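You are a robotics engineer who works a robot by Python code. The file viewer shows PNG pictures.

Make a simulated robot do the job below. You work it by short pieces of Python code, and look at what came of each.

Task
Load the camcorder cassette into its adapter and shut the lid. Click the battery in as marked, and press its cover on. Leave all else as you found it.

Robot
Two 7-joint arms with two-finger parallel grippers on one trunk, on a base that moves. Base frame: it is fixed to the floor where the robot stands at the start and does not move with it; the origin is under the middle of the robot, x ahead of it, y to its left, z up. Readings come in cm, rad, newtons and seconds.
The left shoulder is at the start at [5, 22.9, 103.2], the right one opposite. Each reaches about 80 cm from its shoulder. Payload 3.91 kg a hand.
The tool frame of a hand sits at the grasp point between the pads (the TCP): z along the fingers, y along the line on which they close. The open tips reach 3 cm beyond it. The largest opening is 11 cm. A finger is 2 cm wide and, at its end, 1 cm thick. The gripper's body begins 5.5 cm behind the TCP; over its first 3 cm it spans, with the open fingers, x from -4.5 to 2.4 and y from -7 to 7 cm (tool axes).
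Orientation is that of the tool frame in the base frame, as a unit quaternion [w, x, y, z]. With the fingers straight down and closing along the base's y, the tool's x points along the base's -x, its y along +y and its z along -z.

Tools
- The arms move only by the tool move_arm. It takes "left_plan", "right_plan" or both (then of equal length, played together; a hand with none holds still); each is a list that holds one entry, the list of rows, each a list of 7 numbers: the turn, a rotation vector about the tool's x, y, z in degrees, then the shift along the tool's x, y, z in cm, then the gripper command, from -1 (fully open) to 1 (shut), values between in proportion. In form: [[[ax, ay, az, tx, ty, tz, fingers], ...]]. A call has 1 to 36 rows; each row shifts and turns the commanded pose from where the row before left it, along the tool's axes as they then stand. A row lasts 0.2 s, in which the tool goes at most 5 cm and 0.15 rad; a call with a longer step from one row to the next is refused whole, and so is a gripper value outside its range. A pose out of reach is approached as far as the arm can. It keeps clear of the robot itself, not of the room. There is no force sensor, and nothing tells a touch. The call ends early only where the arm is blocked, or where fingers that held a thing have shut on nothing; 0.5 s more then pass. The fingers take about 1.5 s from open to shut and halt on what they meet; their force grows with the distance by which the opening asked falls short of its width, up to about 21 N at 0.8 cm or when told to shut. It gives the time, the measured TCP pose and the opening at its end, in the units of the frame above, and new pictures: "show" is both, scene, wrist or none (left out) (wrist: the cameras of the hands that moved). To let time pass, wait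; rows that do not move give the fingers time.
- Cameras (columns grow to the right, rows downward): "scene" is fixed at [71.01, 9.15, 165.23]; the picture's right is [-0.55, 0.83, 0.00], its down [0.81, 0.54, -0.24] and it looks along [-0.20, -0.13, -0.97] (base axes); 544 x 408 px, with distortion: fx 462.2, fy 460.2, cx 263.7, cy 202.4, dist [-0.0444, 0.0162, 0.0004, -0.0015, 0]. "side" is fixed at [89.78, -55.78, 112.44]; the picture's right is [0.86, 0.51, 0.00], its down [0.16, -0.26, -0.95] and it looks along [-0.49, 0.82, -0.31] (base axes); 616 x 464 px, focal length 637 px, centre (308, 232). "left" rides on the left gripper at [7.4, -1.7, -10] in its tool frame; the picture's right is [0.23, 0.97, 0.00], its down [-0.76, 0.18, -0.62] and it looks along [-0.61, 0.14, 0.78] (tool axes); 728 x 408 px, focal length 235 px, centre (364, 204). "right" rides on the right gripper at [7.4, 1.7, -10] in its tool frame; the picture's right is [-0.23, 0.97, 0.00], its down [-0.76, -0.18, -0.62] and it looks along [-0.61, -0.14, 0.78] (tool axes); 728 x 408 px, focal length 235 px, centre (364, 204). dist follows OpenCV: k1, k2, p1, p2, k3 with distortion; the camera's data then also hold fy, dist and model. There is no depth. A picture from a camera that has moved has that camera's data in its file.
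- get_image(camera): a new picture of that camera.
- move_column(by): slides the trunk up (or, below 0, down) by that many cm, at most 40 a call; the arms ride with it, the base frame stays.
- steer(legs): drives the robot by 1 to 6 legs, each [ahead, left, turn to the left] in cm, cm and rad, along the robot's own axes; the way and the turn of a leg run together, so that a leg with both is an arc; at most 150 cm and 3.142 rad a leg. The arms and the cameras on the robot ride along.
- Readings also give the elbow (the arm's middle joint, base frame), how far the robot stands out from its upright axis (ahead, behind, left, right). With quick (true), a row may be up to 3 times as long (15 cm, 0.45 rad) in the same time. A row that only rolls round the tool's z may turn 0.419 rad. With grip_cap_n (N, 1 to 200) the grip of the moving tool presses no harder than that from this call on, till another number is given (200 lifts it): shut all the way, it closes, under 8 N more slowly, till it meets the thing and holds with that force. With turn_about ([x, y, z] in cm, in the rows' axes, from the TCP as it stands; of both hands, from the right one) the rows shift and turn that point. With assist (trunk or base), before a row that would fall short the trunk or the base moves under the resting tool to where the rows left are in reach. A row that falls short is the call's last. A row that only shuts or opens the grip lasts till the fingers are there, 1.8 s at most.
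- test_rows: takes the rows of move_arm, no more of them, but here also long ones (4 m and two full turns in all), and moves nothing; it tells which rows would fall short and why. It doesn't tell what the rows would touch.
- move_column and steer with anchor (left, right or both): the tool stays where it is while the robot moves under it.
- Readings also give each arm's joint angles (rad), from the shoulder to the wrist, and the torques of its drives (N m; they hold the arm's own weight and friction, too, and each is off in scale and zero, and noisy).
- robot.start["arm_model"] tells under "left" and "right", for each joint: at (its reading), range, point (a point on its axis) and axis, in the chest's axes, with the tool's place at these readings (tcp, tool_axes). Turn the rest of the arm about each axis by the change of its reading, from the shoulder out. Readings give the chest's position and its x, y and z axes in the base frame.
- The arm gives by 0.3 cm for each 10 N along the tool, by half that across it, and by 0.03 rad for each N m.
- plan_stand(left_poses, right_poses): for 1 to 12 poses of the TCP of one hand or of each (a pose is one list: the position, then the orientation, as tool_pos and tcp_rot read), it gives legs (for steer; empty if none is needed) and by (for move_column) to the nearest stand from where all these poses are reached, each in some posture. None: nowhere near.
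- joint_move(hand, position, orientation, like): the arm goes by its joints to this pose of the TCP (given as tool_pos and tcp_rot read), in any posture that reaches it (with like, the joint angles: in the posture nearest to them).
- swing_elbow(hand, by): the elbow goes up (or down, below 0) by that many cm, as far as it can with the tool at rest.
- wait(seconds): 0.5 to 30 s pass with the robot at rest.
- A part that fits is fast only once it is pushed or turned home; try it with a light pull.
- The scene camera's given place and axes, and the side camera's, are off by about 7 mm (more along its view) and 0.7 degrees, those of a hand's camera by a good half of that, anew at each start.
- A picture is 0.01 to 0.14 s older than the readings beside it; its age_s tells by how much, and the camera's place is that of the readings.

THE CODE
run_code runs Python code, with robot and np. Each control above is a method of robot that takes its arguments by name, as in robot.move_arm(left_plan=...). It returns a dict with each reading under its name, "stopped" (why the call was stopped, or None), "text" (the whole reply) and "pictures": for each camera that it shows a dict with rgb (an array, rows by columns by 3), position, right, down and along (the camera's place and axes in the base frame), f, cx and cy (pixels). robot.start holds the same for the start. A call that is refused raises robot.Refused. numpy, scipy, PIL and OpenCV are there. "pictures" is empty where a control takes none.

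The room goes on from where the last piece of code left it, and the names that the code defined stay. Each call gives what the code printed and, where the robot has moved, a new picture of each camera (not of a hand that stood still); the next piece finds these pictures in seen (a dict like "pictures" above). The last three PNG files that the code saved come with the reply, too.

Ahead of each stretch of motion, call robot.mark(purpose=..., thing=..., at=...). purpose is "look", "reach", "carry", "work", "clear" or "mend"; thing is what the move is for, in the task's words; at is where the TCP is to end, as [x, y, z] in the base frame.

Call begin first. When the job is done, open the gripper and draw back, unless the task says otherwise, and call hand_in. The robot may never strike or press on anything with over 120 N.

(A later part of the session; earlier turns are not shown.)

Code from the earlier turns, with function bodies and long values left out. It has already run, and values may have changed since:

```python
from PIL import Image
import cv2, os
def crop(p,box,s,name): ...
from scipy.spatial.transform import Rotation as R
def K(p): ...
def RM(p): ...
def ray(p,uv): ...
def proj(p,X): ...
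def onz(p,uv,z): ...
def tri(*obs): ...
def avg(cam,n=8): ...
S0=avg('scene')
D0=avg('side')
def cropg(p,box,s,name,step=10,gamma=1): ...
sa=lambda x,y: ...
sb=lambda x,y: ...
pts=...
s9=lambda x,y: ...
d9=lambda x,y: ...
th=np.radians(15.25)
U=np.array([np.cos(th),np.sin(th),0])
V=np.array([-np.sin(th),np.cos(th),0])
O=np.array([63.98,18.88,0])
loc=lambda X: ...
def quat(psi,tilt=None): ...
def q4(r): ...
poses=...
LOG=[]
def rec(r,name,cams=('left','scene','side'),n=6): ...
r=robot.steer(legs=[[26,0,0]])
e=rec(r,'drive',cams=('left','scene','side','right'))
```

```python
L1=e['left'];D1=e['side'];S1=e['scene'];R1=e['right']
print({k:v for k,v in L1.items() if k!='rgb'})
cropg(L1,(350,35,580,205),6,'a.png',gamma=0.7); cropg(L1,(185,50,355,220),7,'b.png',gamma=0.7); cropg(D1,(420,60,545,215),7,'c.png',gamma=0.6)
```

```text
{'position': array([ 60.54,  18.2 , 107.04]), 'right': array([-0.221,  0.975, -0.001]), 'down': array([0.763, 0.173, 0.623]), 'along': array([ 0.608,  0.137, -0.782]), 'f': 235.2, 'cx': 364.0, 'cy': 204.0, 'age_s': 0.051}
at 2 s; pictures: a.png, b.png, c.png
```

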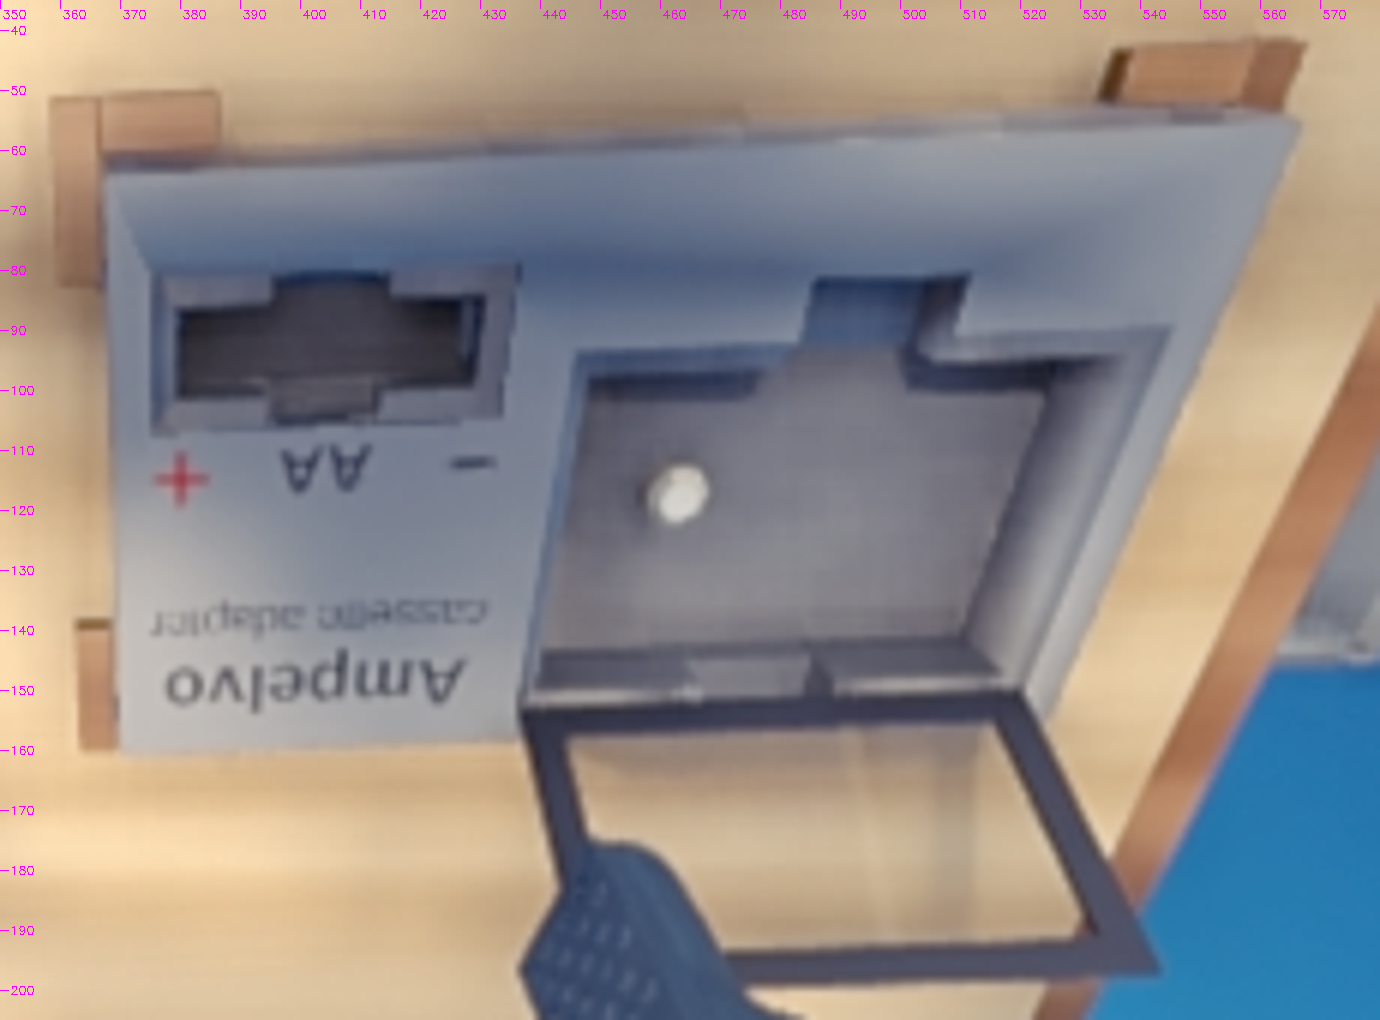

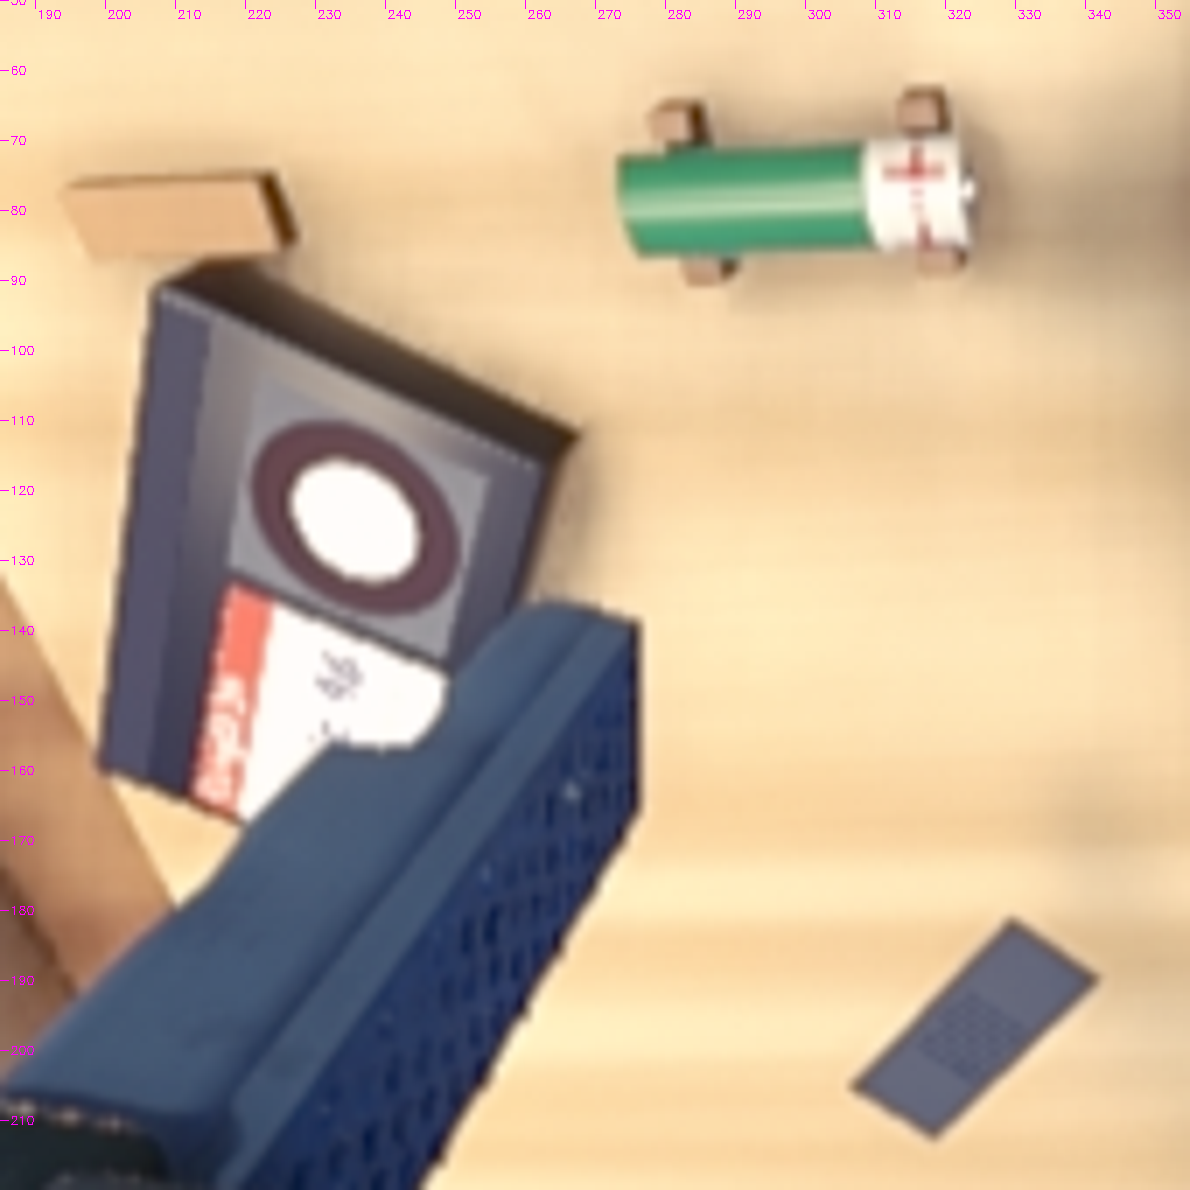

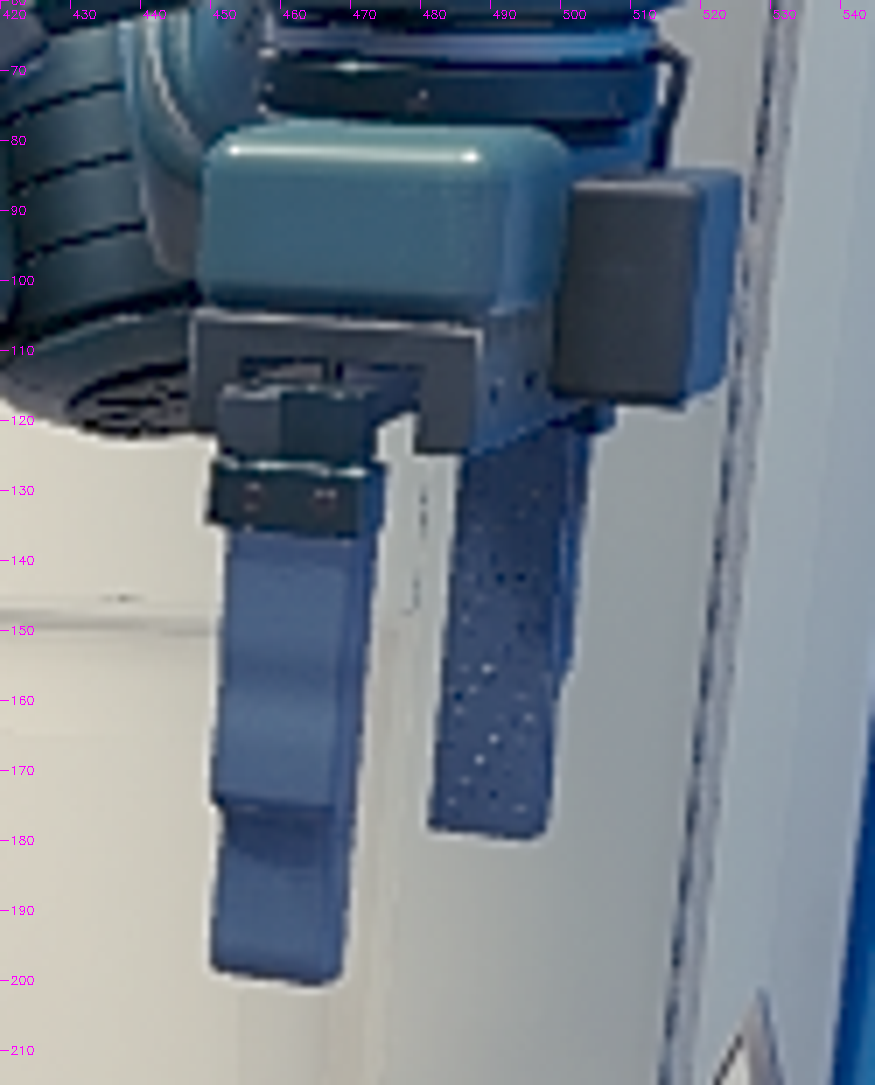

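```python
from scipy.optimize import least_squares
def Rq(q): return R.from_quat([q[1],q[2],q[3],q[0]])
def pose_of(r,h='left'): return np.array(r[h+'_tool_pos'],float),Rq(r[h+'_tcp_rot'])
for E in LOG:
    p,Rr=pose_of(E['r']); c=E['left']
    print(Rr.inv().apply(c['position']-p), (Rr.as_matrix().T@RM(c)).T.round(4).tolist())
def rows_from(p0,R0,poses):
    rows=[]
    for p,Rr,g in poses:
        rows.append([float(a) for a in list((R0.inv()*Rr).as_rotvec(degrees=True))+list(R0.inv().apply(np.array(p)-p0))+[g]]); p0=np.array(p,float);R0=Rr
    return rows
def G(w): return float(np.clip(1-2*w/11.,-1,1))
def ease(n,k=0.6):
    t=np.arange(1,n+1)/n; return (1-k)*t+k*(3*t*t-2*t**3)
CP,CR=pose_of(r); print(CP,(CR*quat(0).inv()).as_rotvec(degrees=True))
tgt=np.array([75.0,4.9,88.]); n=17
path=[(CP+(tgt-CP)*np.array([s,s,s**1.6]),quat(-0.3+(-105.9+0.3)*s),-1) for s in ease(n)]
rows=rows_from(CP,CR,path); print(np.abs(np.array(rows)).max(0))
print(robot.test_rows(left_plan=[rows])['text'])
```

```text
[  7.36   -1.66  -10.215] [[0.2278, 0.9737, 0.0012], [-0.7607, 0.1787, -0.624], [-0.6079, 0.1412, 0.7814]]
[  7.411  -1.604 -10.24 ] [[0.2267, 0.974, 0.0005], [-0.7615, 0.1776, -0.6232], [-0.6071, 0.141, 0.782]]
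[67.96 19.76 96.8 ] [ 0.     0.    -0.344]
[0.    0.    8.069 1.234 0.759 0.809 1.   ]
every row is in reach
at 2 s; pictures: scene, side
```

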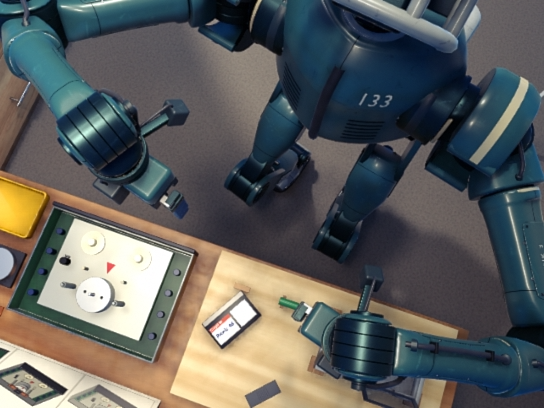

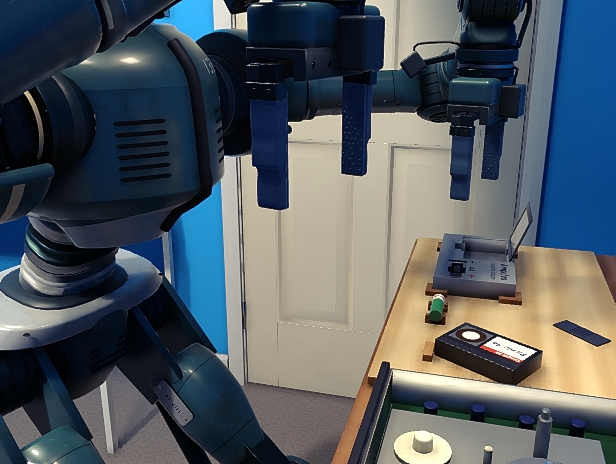

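```python
def show(r):
    p,Rr=pose_of(r)
    print('stopped',r['stopped'],'t',r['time'],'pos',p,'rot',(Rr*quat(0).inv()).as_euler('zyx',degrees=True),'w',r['left_grip_width'],'\n q',r['left_joint angles'],'\n tau',r['left_joint torques'],'elbow',r['left_elbow'],'chest',r['chest position'])
    print(' cmd',CP,(CR*quat(0).inv()).as_euler('zyx',degrees=True))
def go(path,**kw):
    global CP,CR,CG
    rows=rows_from(CP,CR,path)
    r=robot.move_arm(left_plan=[rows],**kw)
    CP,CR,CG=np.array(path[-1][0],float),path[-1][1],path[-1][2]
    show(r); return r
robot.mark(purpose='reach',thing='camcorder cassette',at=[75.0,4.9,83.3])
r=go(path); e=rec(r,'above cas'); L2=e['left'];D2=e['side'];S2=e['scene']
p,Rr=pose_of(r);print(Rr.inv().apply(L2['position']-p), (Rr.as_matrix().T@RM(L2)).T.round(4).tolist())
cropg(L2,(200,0,560,240),4,'a.png',gamma=0.7,step=20); cropg(D2,(410,220,616,400),6,'b.png',gamma=0.6)
```

```text
stopped None t 6.3 pos [75.26  4.76 87.81] rot [-105.687    0.091   -0.069] w 11.01 
 q [1.585, 0.346, -1.477, 1.503, 1.58, -1.672, -0.684] 
 tau [14.72, 0.31, 8.16, -1.63, -0.19, -0.23, -0.13] elbow [61.77, 31.6, 104.08] chest [26.5, -0.06, 103.23]
 cmd [75.   4.9 88. ] [-105.9    0.    -0. ]
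[  7.439  -1.722 -10.18 ] [[0.2274, 0.9738, 0.0017], [-0.762, 0.1789, -0.6224], [-0.6065, 0.1402, 0.7827]]
at 6 s; pictures: scene, left, side, a.png, b.png
```

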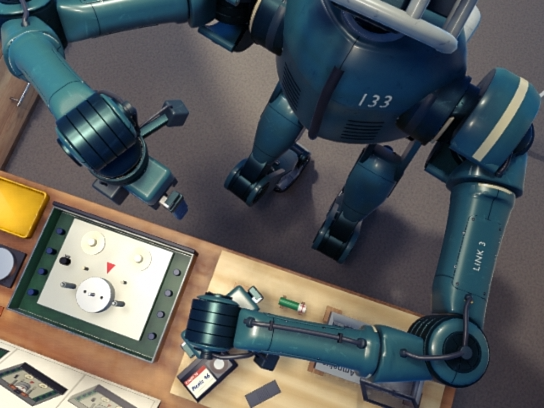

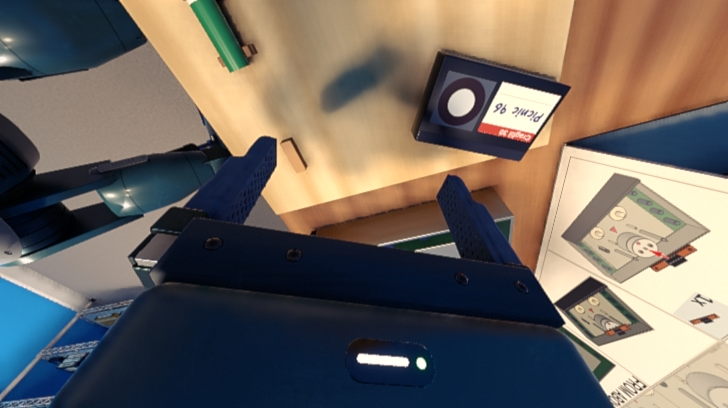

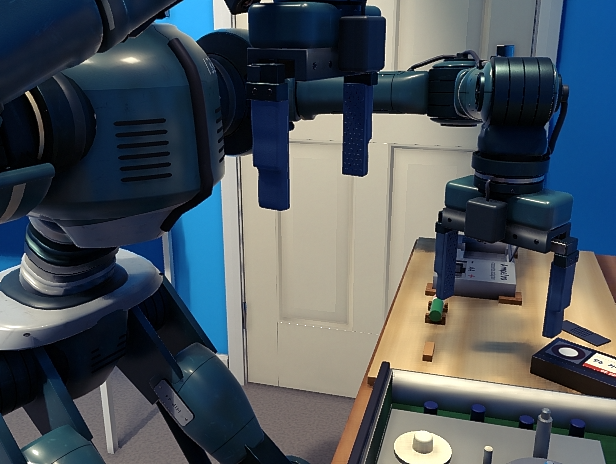

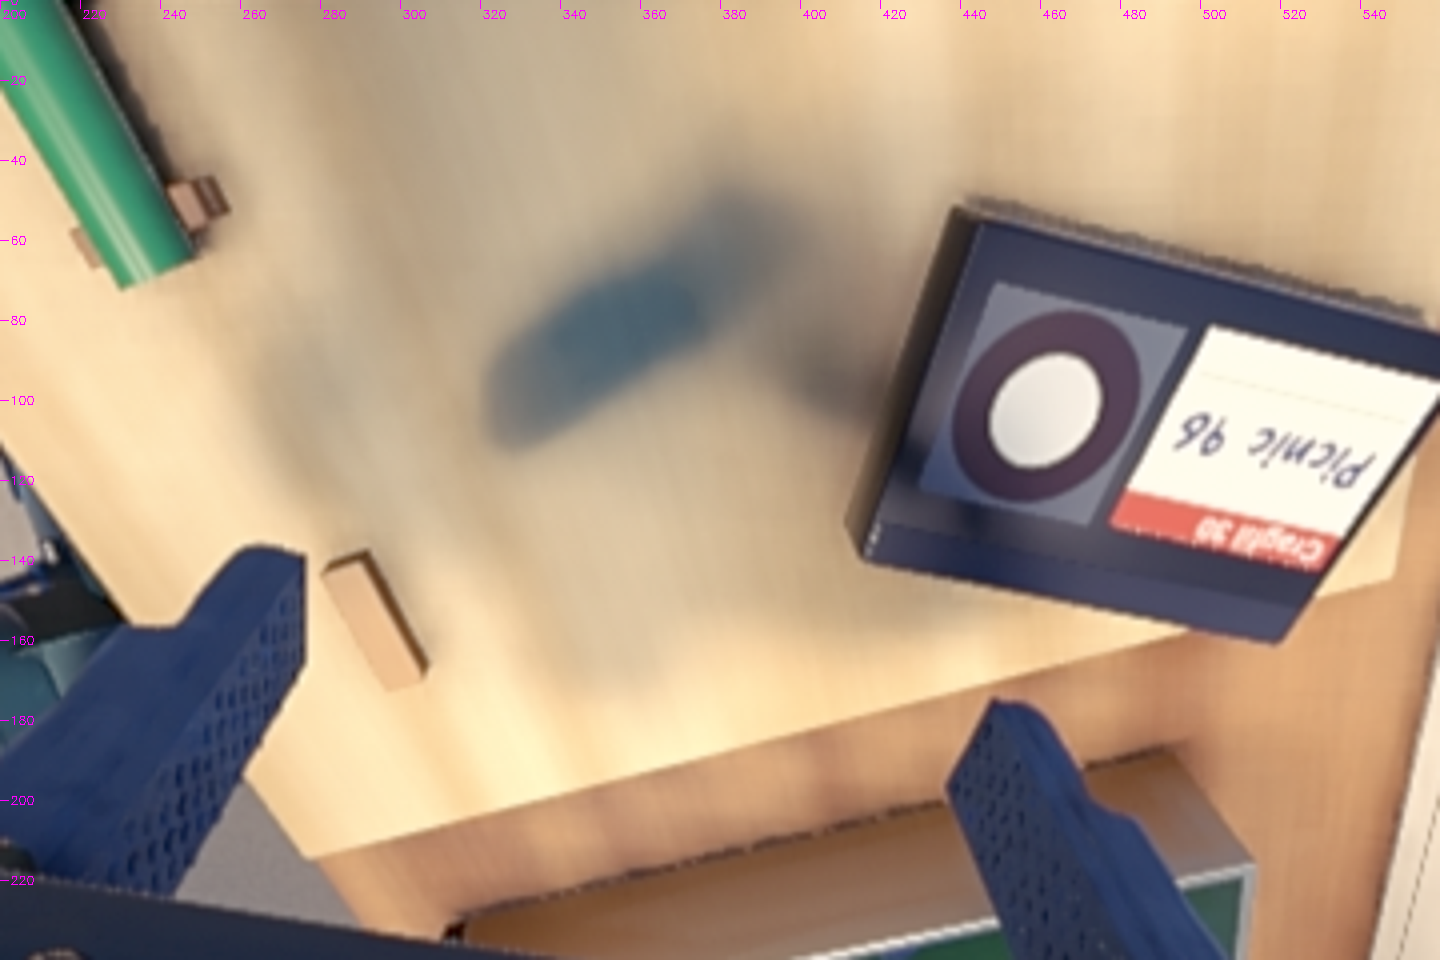

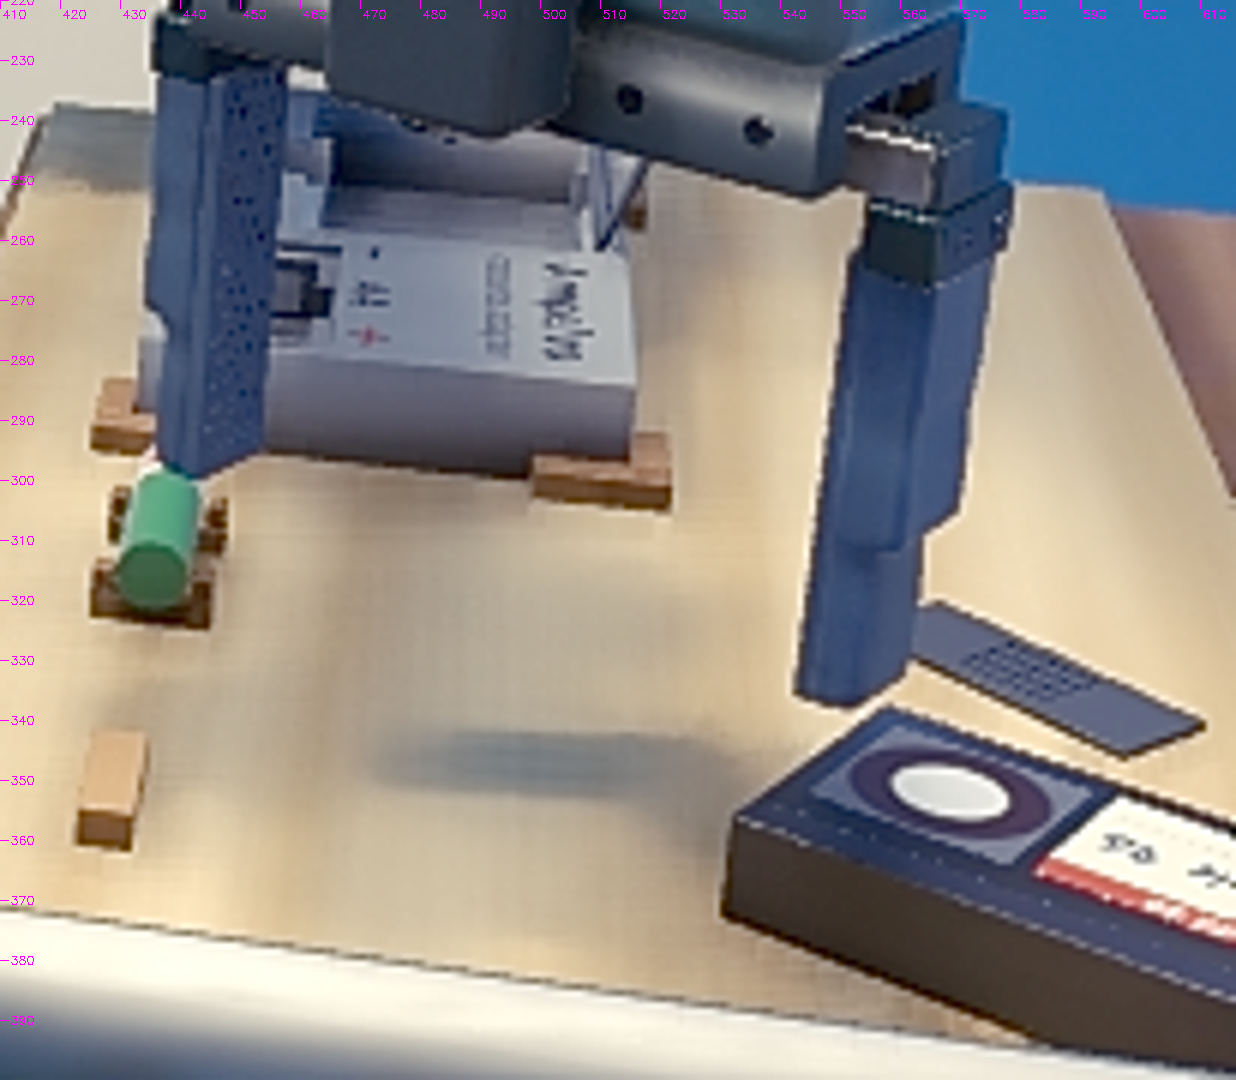

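```python
Lx=avg('left',4); print(np.abs(Lx['rgb'].astype(float)-L2['rgb'])[40:170,400:580].mean())
cropg(L2,(400,35,585,215),7,'a.png',gamma=0.7); cropg(S2,(165,335,295,408),10,'b.png',gamma=0.8); cropg(L2,(175,0,325,220),6,'c.png',gamma=0.8)
```

```text
2.013048433048433
at 6 s; pictures: a.png, b.png, c.png
```

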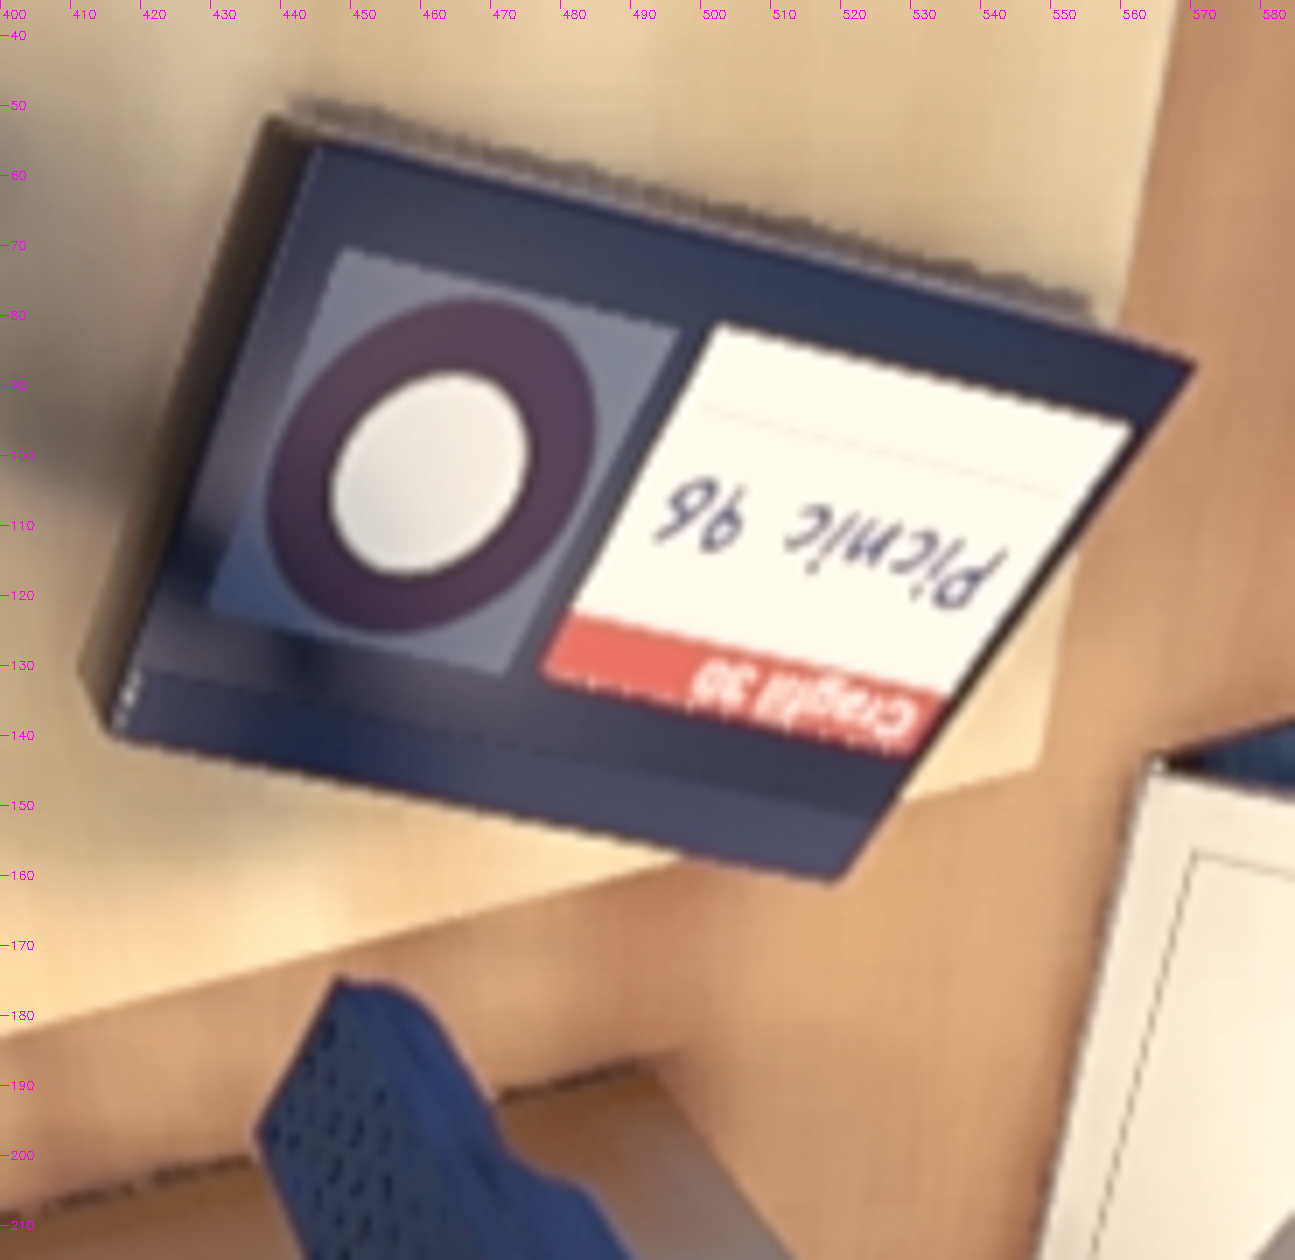

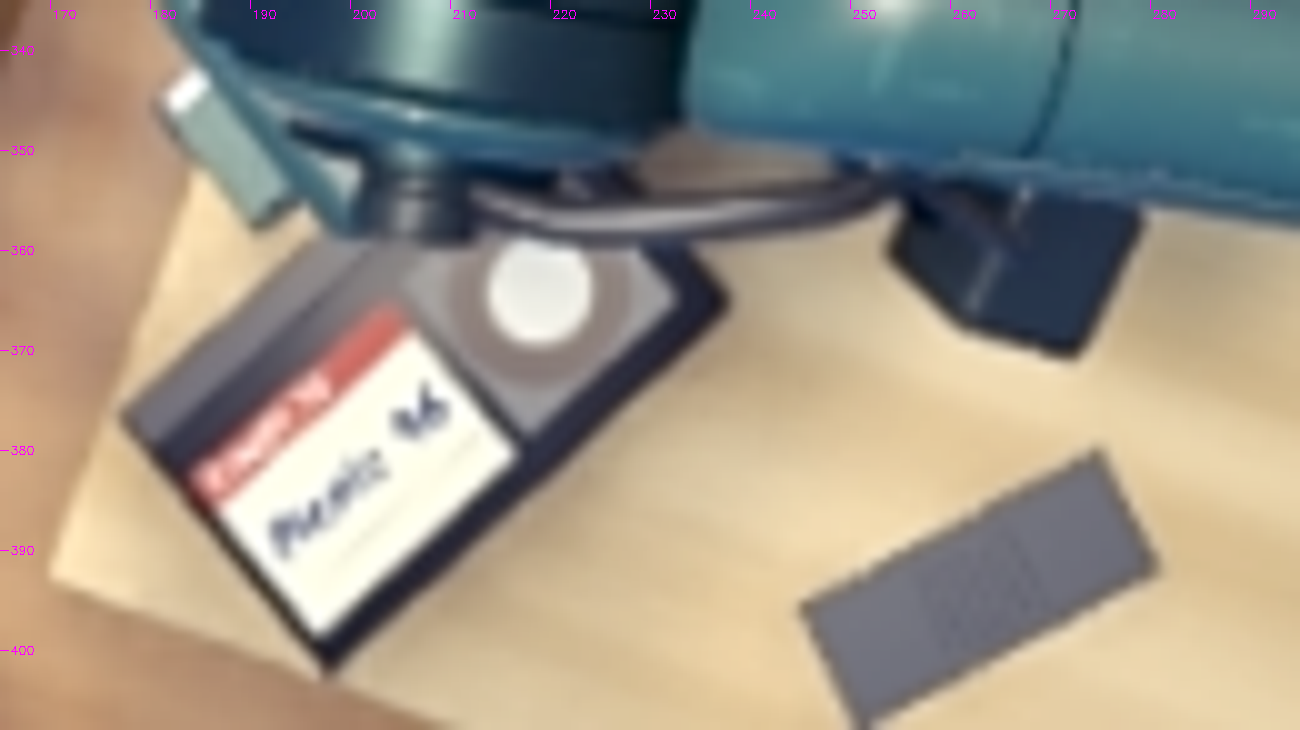

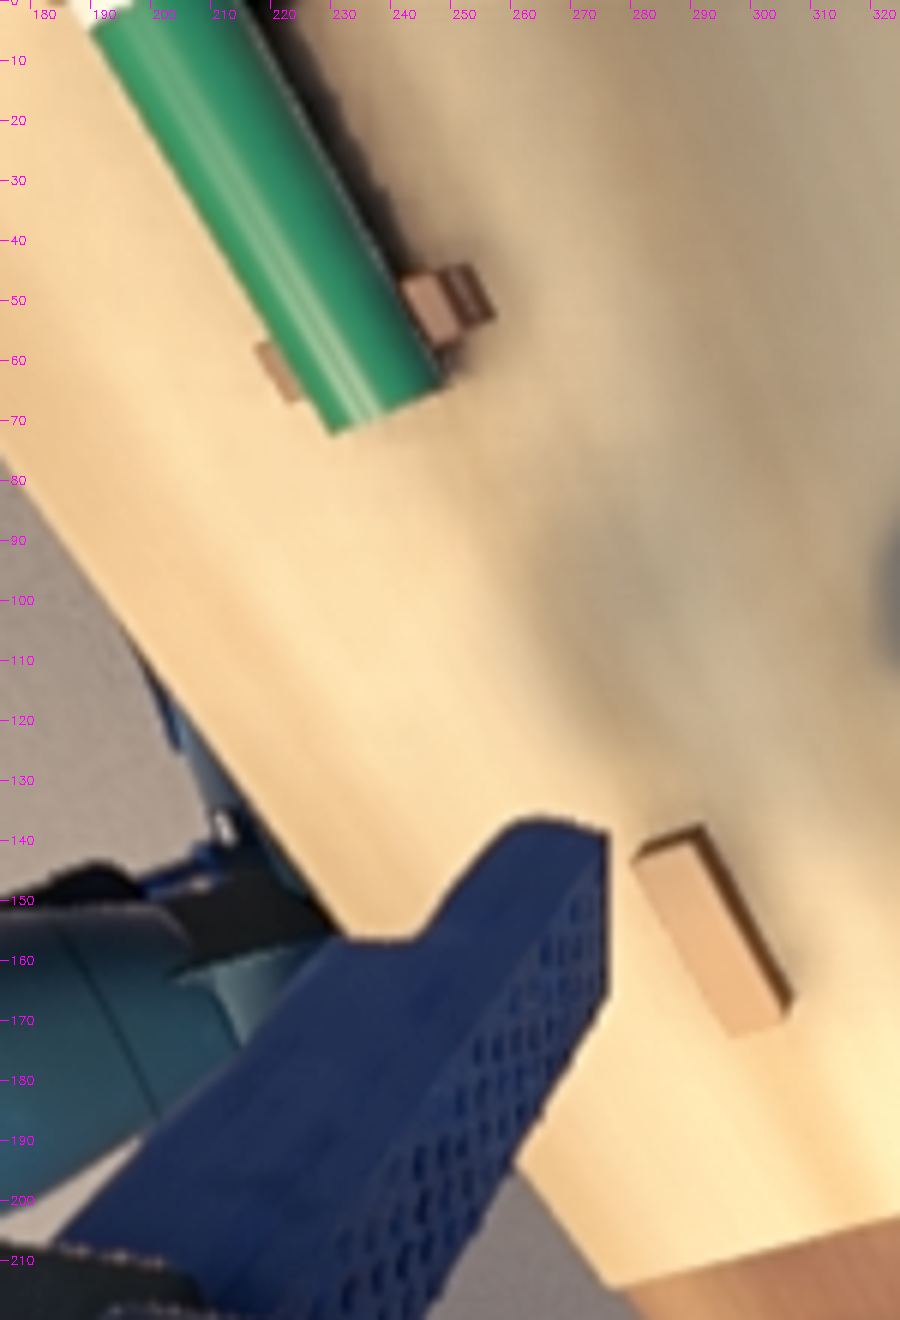

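```python
PR={}  # name:(value,sigma)
def par(n,v,s): PR[n]=(np.atleast_1d(np.array(v,float)),np.atleast_1d(np.array(s,float))*np.ones(np.size(v)))
par('scene',np.zeros(6),[.7,.7,1.2,.012,.012,.012]);par('side',np.zeros(6),[.7,.7,1.2,.012,.012,.012]);par('left',np.zeros(6),[.4,.4,.5,.007,.007,.007])
par('fs',np.zeros(3),[.004,.004,.004])
CAMP=np.array([7.4,-1.68,-10.21]); CAMR=R.from_matrix(np.array([[0.2275,0.9738,0.0],[-0.7616,0.1785,-0.623],[-0.6068,0.1415,0.7822]]).T)
def toolpose(i):
    E=LOG[i]; p,Rr=pose_of(E['r']); c=E['left']; R2=R.from_matrix(RM(c))*CAMR.inv(); p2=c['position']-R2.apply(CAMP)
    return (p+p2)/2, R.from_rotvec((R2*Rr.inv()).as_rotvec()/2)*Rr
TP={}
def addframe(i): TP[i]=toolpose(i); par('T%d'%i,np.zeros(6),[.06,.06,.06,.0015,.0015,.0015])
def tool(x,i):
    p,Rr=TP[i]; d=x['T%d'%i]; return p+d[:3],R.from_rotvec(d[3:])*Rr
def cam(x,c,i):
    p=dict(LOG[i][c]); d=x[c]
    if c=='left':
        tp,tR=tool(x,i); Rc=tR*CAMR; pos=tp+tR.apply(CAMP)
    else: Rc=R.from_matrix(RM(p)); pos=p['position']
    p['position']=pos+Rc.apply(d[:3]); M=(Rc*R.from_rotvec(d[3:])).as_matrix(); p['right'],p['down'],p['along']=M.T
    k=1+x['fs'][['scene','side','left'].index(c)]
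    if 'fy' in p: p['fy']=p['fy']*k
    p['f']=p['f']*k
    return p
def fr(pose,a,b,z): c,s=np.cos(pose[2]),np.sin(pose[2]); return np.array([pose[0]+c*a-s*b,pose[1]+s*a+c*b,z])
par('z0',79,2);par('ad',[63.98,18.88,th],[2,2,.1]);par('add',[10.4,18.8,2.5],[.15,.15,.2])
par('cd',[5.8,9.2,2.0],[.1,.1,.2]);par('c1',[75,5,np.radians(-106)],[2,2,.1]);par('c2',[84,6,np.radians(-106)],[3,3,.2])
par('cov',[82.5,16.6,np.radians(60)],[2,2,.1]);par('covd',[2.25,6,.2],[.2,.2,.05])
par('rec',[2.5,3.8,2.3,6.0],.5);par('well',[2.8,7.9,17.8],.5);par('notch',[1.85,11.6,14.2],.5)
par('fing',[1.0,3.0,0],[.05,.05,.03]);par('blk',[0,-16.5,1,2.8,.8],1);par('brd',[-4.4,-20,22],3)
par('plus',[4.7,1.3],.5);par('minus',[4.7,6.4],.5)
AD=lambda x,a,b,dz=0: fr(x['ad'],a,b,x['z0'][0]+x['add'][2]+dz)
BD=lambda x,a,b,dz=0: fr(x['ad'],a,b,x['z0'][0]+dz)
PT={'nr':lambda x:AD(x,0,0),'fr':lambda x:AD(x,x['add'][0],0),'nl':lambda x:AD(x,0,x['add'][1]),
'plus':lambda x:AD(x,*x['plus']),'minus':lambda x:AD(x,*x['minus']),
'wnr':lambda x:AD(x,x['well'][0],x['well'][1]),'wnl':lambda x:AD(x,x['well'][0],x['well'][2]),
'n1':lambda x:AD(x,x['notch'][0],x['notch'][1]),'n2':lambda x:AD(x,x['notch'][0],x['notch'][2]),
'bnr':lambda x:BD(x,x['brd'][0],x['brd'][1]),'bfr':lambda x:BD(x,x['brd'][2],x['brd'][1])}
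for nm,(a,b) in {'nr':(-1,-1),'nl':(-1,1),'fl':(1,1),'fr':(1,-1)}.items():
    PT['rec'+nm]=lambda x,a=a,b=b:AD(x,x['rec'][0]+a*x['rec'][2]/2,x['rec'][1]+b*x['rec'][3]/2)
    PT['blk'+nm]=lambda x,a=a,b=b:BD(x,x['blk'][0]+a*x['blk'][2]/2,x['blk'][1]+b*x['blk'][3]/2,x['blk'][4])
CS={'a':(1,-1),'b':(-1,-1),'c':(-1,1),'d':(1,1)}
for nm,(a,b) in CS.items():
    for c in('c1','c2'):
        for h,t in((1,''),(0,'0')): PT[c+nm+t]=lambda x,a=a,b=b,c=c,h=h:fr(x[c],a*x['cd'][0]/2,b*x['cd'][1]/2,x['z0'][0]+h*x['cd'][2])
for nm,(a,b) in {'a':(-1,1),'b':(1,1),'c':(1,-1),'d':(-1,-1)}.items():
    PT['cov'+nm]=lambda x,a=a,b=b:fr(x['cov'],a*x['covd'][0]/2,b*x['covd'][1]/2,x['z0'][0]+x['covd'][2]*.6)
def FT(i,sx,sy):
    def f(x):
        p,Rr=tool(x,i); return p+Rr.apply([sx*x['fing'][0],sy*(LOG[i]['r']['left_grip_width']/2+x['fing'][2]),x['fing'][1]])
    return f
OBS=[]
def ob(c,i,org,s,d,sig=0.5):
    for k,uv in (d.items() if isinstance(d,dict) else d):
        f=PT[k] if isinstance(k,str) else FT(i,*k)
        OBS.append((c,i,k,f,np.array([org[0]+uv[0]/s,org[1]+uv[1]/s]),sig))
for i in range(3): addframe(i)
ob('scene',0,(300,295),9,{'nr':(283,146),'fr':(132,659),'nl':(1198,460),'plus':(277,406),'minus':(531,490),'wnr':(631,423),'wnl':(1124,596),'n1':(828,437),'n2':(955,482),'recnl':(595,335),'recfl':(565,455)})
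ob('scene',0,(195,275),10,{'c1a':(461,150),'c1b':(667,402),'c1c':(271,745),'c1d':(69,493),'blknr':(405,76),'blknl':(557,130),'blkfl':(540,178),'blkfr':(388,125)})
ob('scene',2,(165,335),10,{'c2b':(733,300),'c2c':(329,678),'c2d':(117,415),'bfr':(47,577),'cova':(1100,446),'covb':(1163,571),'covd':(797,606)})
ob('side',0,(420,195),9,{'nr':(120,733),'fr':(864,803),'nl':(220,342),'plus':(463,730),'minus':(472,603),'wnl':(390,379),'recnl':(262,582),'recfl':(423,597)})
ob('side',0,(400,190),5,{'c1a':(177,745),'c1b':(332,660),'c1c':(714,803),'c1d':(568,903),'c1a0':(172,820),'c1c0':(705,883),'cova':(765,676),'covb':(833,650),'covc':(1056,754),'covd':(988,780)})
ob('side',2,(410,220),6,{'c2a':(733,818),'c2b':(890,704),'c2a0':(721,914),'blknr':(78,808),'blkfr':(133,811),'blkfl':(149,733),'blknl':(94,729),(-1,-1):(200,478),(1,-1):(266,451),(-1,1):(793,692)})
ob('side',1,(420,60),7,{(1,1):(428,828),(-1,1):(538,839)})
ob('side',0,(210,0),6,{(1,1):(577,947)})
ob('left',1,(350,35),6,{'nr':(106,175),'fr':(120,753),'nl':(1299,119),'plus':(181,479),'minus':(472,463),'wnr':(577,351),'wnl':(1171,325),'n1':(815,279),'n2':(971,273),'recnr':(150,275),'recnl':(521,263),'recfl':(502,424),'recfr':(152,437)})
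ob('left',1,(185,50),7,{'c1a':(152,287),'c1b':(541,467),'c1b0':(582,434),'c1d':(96,768),'blknr':(62,184),'blknl':(258,177),'blkfl':(282,253),'blkfr':(92,261),'cova':(1011,917),'covb':(1101,979),'covc':(935,1140),'covd':(848,1086)})
ob('left',2,(400,35),7,{'c2a':(110,738),'c2b':(317,143),'c2c':(1198,363),'c2d':(836,885),'c2b0':(270,113),'c2a0':(78,672),'bfr':(1039,767)})
ob('left',2,(400,35),7,{(1,1):(337,976),(-1,1):(255,1130)},0.4)
ob('left',2,(175,0),6,{(1,-1):(609,832),(-1,-1):(610,994)},0.4)
ob('left',2,(175,0),6,{'blknl':(632,864),'blkfl':(692,841),'blkfr':(786,1021),'blknr':(733,1039),'bnr':(610,1288)})
ob('left',1,(0,0),2,{'bnr':(252,37)},1)
X={k:v[0].copy() for k,v in PR.items()}
EXTRA=[]
def solve(verbose=1.5):
    global X,SD
    ks=list(PR); idx=np.cumsum([0]+[len(PR[k][0]) for k in ks])
    un=lambda v:{k:v[idx[j]:idx[j+1]] for j,k in enumerate(ks)}
    v0=np.concatenate([PR[k][0] for k in ks]); sg=np.concatenate([PR[k][1] for k in ks])
    def res(w):
        x=un(v0+w*sg); out=np.zeros((len(OBS),2)); gr={}
        for j,o in enumerate(OBS): gr.setdefault((o[0],o[1]),[]).append(j)
        for (c,i),js in gr.items():
            out[js]=(proj(cam(x,c,i),[OBS[j][3](x) for j in js])-np.array([OBS[j][4] for j in js]))/np.array([OBS[j][5] for j in js])[:,None]
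        return np.concatenate([out.ravel(),w]+[np.atleast_1d(f(x)) for f in EXTRA])
    w0=(np.concatenate([X.get(k,PR[k][0]) for k in ks])-v0)/sg
    s=least_squares(res,w0,loss='soft_l1',f_scale=2,max_nfev=12)
    X=un(v0+s.x*sg); SD=un(np.sqrt(np.diag(np.linalg.inv(s.jac.T@s.jac)))*sg)
    rr=s.fun[:2*len(OBS)].reshape(-1,2); print('rms',rr.std())
    for o,q in zip(OBS,rr):
        if np.linalg.norm(q*o[5])>verbose: print(o[:3],q*o[5])
solve(1.0)
for k in X: print(k,X[k],'+-',SD[k])
```

```text
rms 0.6077684384359328
scene [ 0.047  0.036 -0.527  0.001  0.002 -0.006] +- [0.475 0.52  0.426 0.006 0.005 0.003]
side [-0.367 -0.011  0.569  0.002  0.002 -0.001] +- [0.224 0.204 0.337 0.002 0.003 0.002]
left [-0.099 -0.062 -0.439 -0.     0.004  0.003] +- [0.055 0.056 0.098 0.003 0.003 0.002]
fs [-0.    -0.    -0.001] +- [0.004 0.004 0.004]
z0 [79.118] +- [0.084]
ad [63.589 19.167  0.262] +- [0.056 0.066 0.003]
add [10.267 18.675  2.46 ] +- [0.056 0.082 0.054]
cd [5.751 9.084 1.866] +- [0.029 0.038 0.035]
c1 [74.757  5.145 -1.842] +- [0.055 0.058 0.004]
c2 [84.331  6.682 -1.819] +- [0.067 0.063 0.004]
cov [82.246 16.928  1.059] +- [0.069 0.066 0.008]
covd [2.333 5.973 0.193] +- [0.05  0.05  0.044]
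rec [2.766 3.791 2.508 6.097] +- [0.034 0.043 0.045 0.054]
well [ 2.92   7.971 17.946] +- [0.038 0.061 0.083]
notch [ 1.96  11.712 14.273] +- [0.038 0.066 0.072]
fing [0.956 3.003 0.051] +- [0.014 0.05  0.023]
blk [  1.192 -16.645   0.97    2.965   0.666] +- [0.053 0.066 0.028 0.034 0.043]
brd [ -4.193 -22.526  22.64 ] +- [0.083 0.088 0.106]
plus [4.79  1.264] +- [0.048 0.056]
minus [4.719 6.453] +- [0.047 0.059]
T0 [ 0.004  0.001 -0.007 -0.    -0.    -0.   ] +- [0.057 0.058 0.054 0.001 0.001 0.001]
T1 [ 0.003 -0.004 -0.002  0.     0.     0.   ] +- [0.046 0.053 0.047 0.001 0.001 0.001]
T2 [-0.003  0.002  0.008  0.    -0.    -0.   ] +- [0.051 0.052 0.049 0.001 0.001 0.001]
at 6 s; pictures: none, as the robot has not moved
```

```python
def sync(i=None):
    global CP,CR
    i=len(LOG)-1 if i is None else i
    CP,CR=toolpose(i); print('sync',CP,(CR*quat(0).inv()).as_euler('zyx',degrees=True))
from scipy.spatial.transform import Slerp
def bez(pts,s):
    p=[np.array(a,float) for a in pts]
    while len(p)>1: p=[a+(b-a)*s for a,b in zip(p,p[1:])]
    return p[0]
def sl(A,B,s): return R.from_rotvec((B*A.inv()).as_rotvec()*min(s,1))*A
sync()
tgt=np.array([84.33,6.68,83.4]);RT=quat(-104.2)
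path=[(bez([CP,[84.33,6.68,87.8],[84.33,6.68,87.5],tgt],s),sl(CR,RT,s*1.5),-1) for s in ease(9,1)]
print(np.array([p[0] for p in path]))
robot.mark(purpose='reach',thing='camcorder cassette',at=list(tgt))
r=go(path); e=rec(r,'at cas'); addframe(3); X['T3']=np.zeros(6); print(TP[3][0])
def overlay(c,i,segs,box,s,name,gamma=0.7,x=None):
    p=cam(x or X,c,i); cropg(p,box,s,name,gamma=gamma); im=np.array(Image.open(name))
    for sg in segs:
        uv=(proj(p,sg)-box[:2])*s
        if len(uv)==1: cv2.circle(im,tuple(uv[0].round().astype(int)),3,(0,255,0),1)
        else: cv2.polylines(im,[(uv*16).round().astype(np.int32)],len(uv)>2,(0,255,0),1,cv2.LINE_AA,4)
    Image.fromarray(im).save(name)
overlay('left',3,[[PT['c2'+k](X)] for k in 'abcd'],(240,60,510,240),5,'a.png')
```

```text
sync [75.237  4.789 87.792] [-105.697    0.131   -0.046]
[[76.141  4.977 87.792]
 [78.263  5.418 87.773]
 [80.634  5.911 87.675]
 [82.528  6.305 87.388]
 [83.671  6.543 86.8  ]
 [84.172  6.647 85.883]
 [84.312  6.676 84.778]
 [84.33   6.68  83.809]
 [84.33   6.68  83.4  ]]
stopped None t 8.5 pos [83.99  6.75 83.51] rot [-104.38    -0.181    0.141] w 11.01 
 q [1.555, 0.227, -1.545, 1.061, 1.541, -1.583, -0.984] 
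 tau [16.72, 0.73, 7.24, -1.56, -0.19, -0.17, -0.15] elbow [62.5, 27.5, 102.17] chest [26.67, 0.02, 102.62]
 cmd [84.33  6.68 83.4 ] [-104.2    0.    -0. ]
[84.016  6.826 83.54 ]
at 9 s; pictures: scene, left, side, a.png
```

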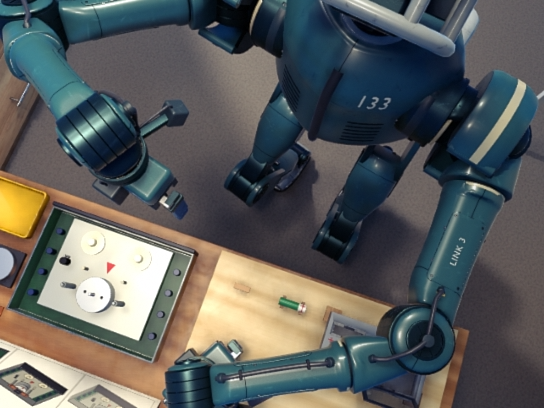

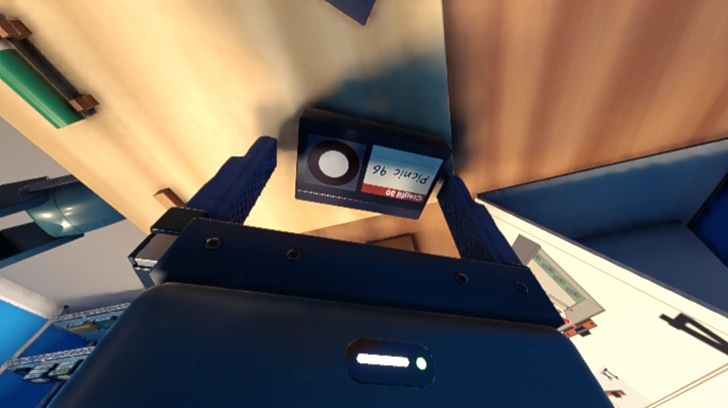

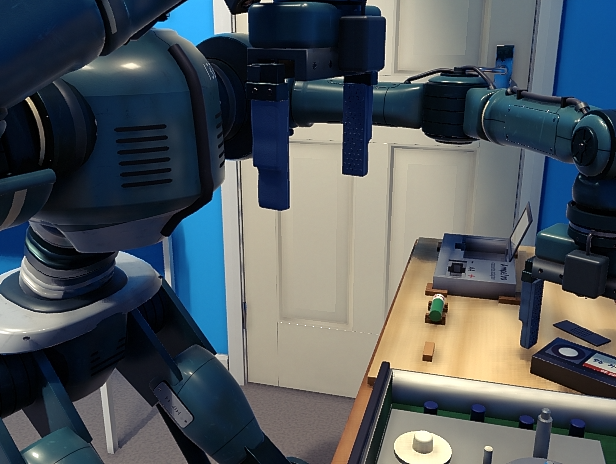

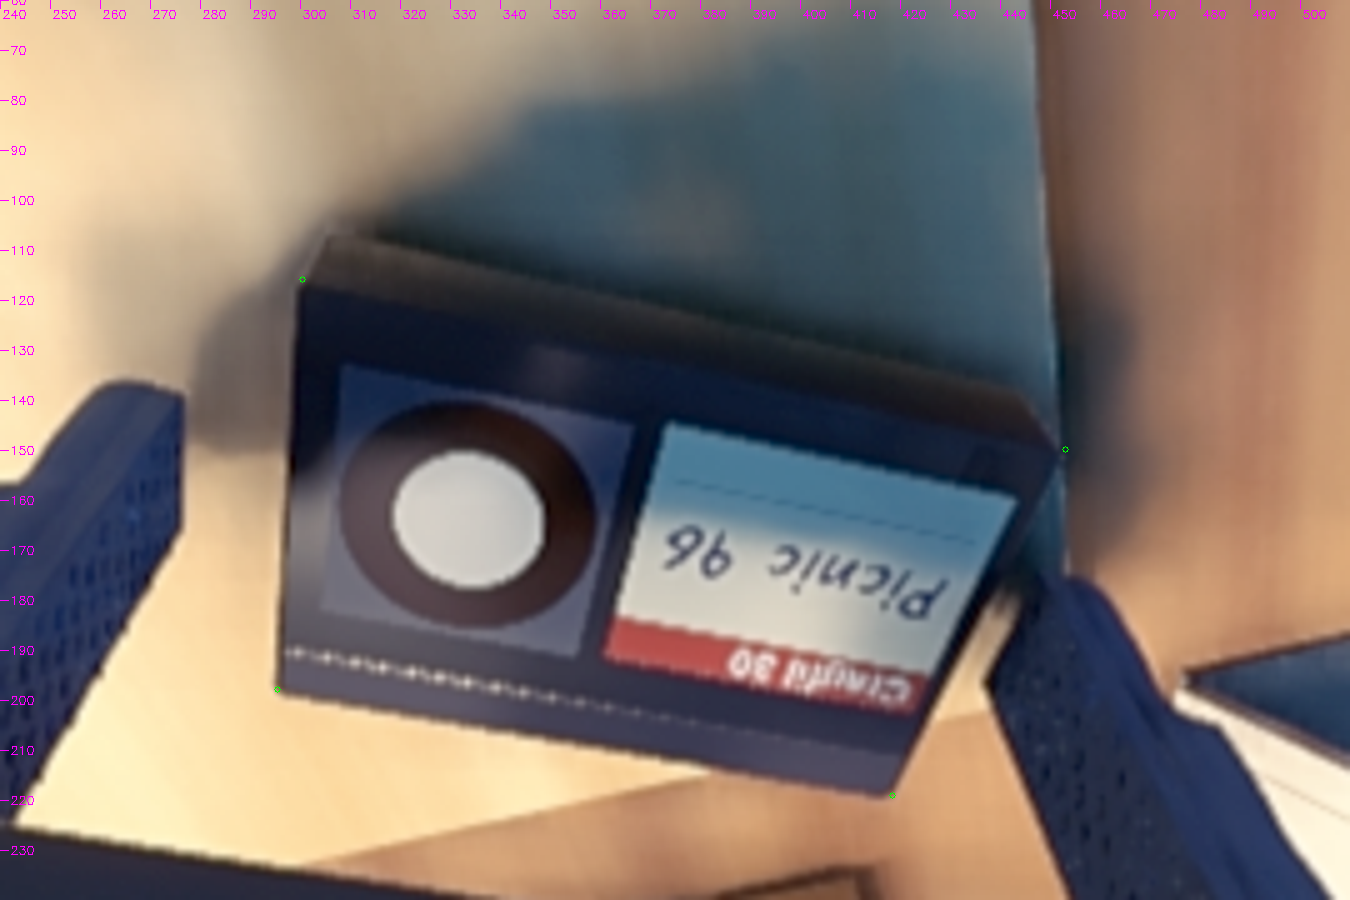

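```python
ob('left',3,(240,60),5,{'c2a':(276,692),'c2d':(891,798),'c2b':(300,285),'c2c':(1062,454)},0.7); solve(1.2)
print({k:X[k] for k in('z0','ad','add','cd','c2','well')})
# well inner walls from the picture after the drive
p=cam(X,'left',1)
def aloc(Xw,x=None):
    a=(x or X)['ad']; c,s=np.cos(a[2]),np.sin(a[2]); d=np.array(Xw)[:2]-a[:2]; return np.array([c*d[0]+s*d[1],-s*d[0]+c*d[1],Xw[2]])
def aw(u,v,z): return fr(X['ad'],u,v,z)
ZT=X['z0'][0]+X['add'][2]
for k,uv,z in [('floor far left',(964,637),79.35),('floor near left',(1046,390),79.35),('floor far',(545,650),79.35),('floor near',(620,402),79.35),('ledge nr',(590,374),ZT-.25),('spindle',(677,497),79.9),('hinge r',(518,708),ZT),('hinge l',(1020,689),ZT)]:
    print(k,aloc(onz(p,(350+uv[0]/6,35+uv[1]/6),z)))
print('floor nl',*(lambda t:(aloc(t[0]),t[1]))(tri((p,(350+1046/6,35+390/6)),(cam(X,'side',0),d9(406,500)))))
print('lid tl',*(lambda t:(aloc(t[0]),t[1]))(tri((p,(350+1163/6,35+972/6)),(cam(X,'side',0),d9(978,57)))))
p3=cam(X,'left',3); w=onz(p3,(240+469/5,60+520/5),81.0); print('reel',R.from_euler('z',-X['c2'][2]).apply(w-[*X['c2'][:2],0]))
CP=np.array([84.09,6.79,83.61]);CR=R.from_euler('zyx',[-104.4,-.13,.05],degrees=True)*quat(0)
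robot.mark(purpose='reach',thing='camcorder cassette',at=list(tgt))
r=go([(tgt,RT,G(10)),(tgt,RT,1)]); e=rec(r,'grip cas'); addframe(4); X['T4']=np.zeros(6); print(TP[4][0])
overlay('left',4,[[PT['c2'+k](X)] for k in 'abcd'],(240,60,510,240),5,'a.png')
```

```text
rms 0.5331166607404411
{'z0': array([79.171]), 'ad': array([63.583, 19.18 ,  0.261]), 'add': array([10.262, 18.66 ,  2.438]), 'cd': array([5.751, 9.081, 1.861]), 'c2': array([84.334,  6.68 , -1.82 ]), 'well': array([ 2.917,  7.959, 17.935])}
floor far left [ 9.45 17.85 79.35]
floor near left [ 4.528 17.666 79.35 ]
floor far [ 9.389  9.084 79.35 ]
floor near [ 4.428  9.676 79.35 ]
ledge nr [ 3.367  8.349 81.359]
spindle [ 6.074 10.931 79.9  ]
hinge r [ 9.559  7.994 81.609]
hinge l [ 9.547 17.883 81.609]
floor nl [ 3.852 17.165 79.83 ] [0.52, 0.52]
lid tl [11.868 17.961 87.892] [0.02, 0.02]
reel [-0.381 -2.318 81.   ]
stopped None t 9.7 pos [84.22  6.69 83.37] rot [-104.22    0.09   -0.07] w 9.11 
 q [1.55, 0.215, -1.541, 1.033, 1.543, -1.583, -0.995] 
 tau [16.74, 0.63, 7.06, -1.64, -0.12, -0.24, -0.19] elbow [62.58, 27.33, 101.84] chest [26.67, 0.02, 102.62]
 cmd [84.33  6.68 83.4 ] [-104.2    0.    -0. ]
[84.229  6.687 83.263]
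at 10 s; pictures: scene, left, side, a.png
```

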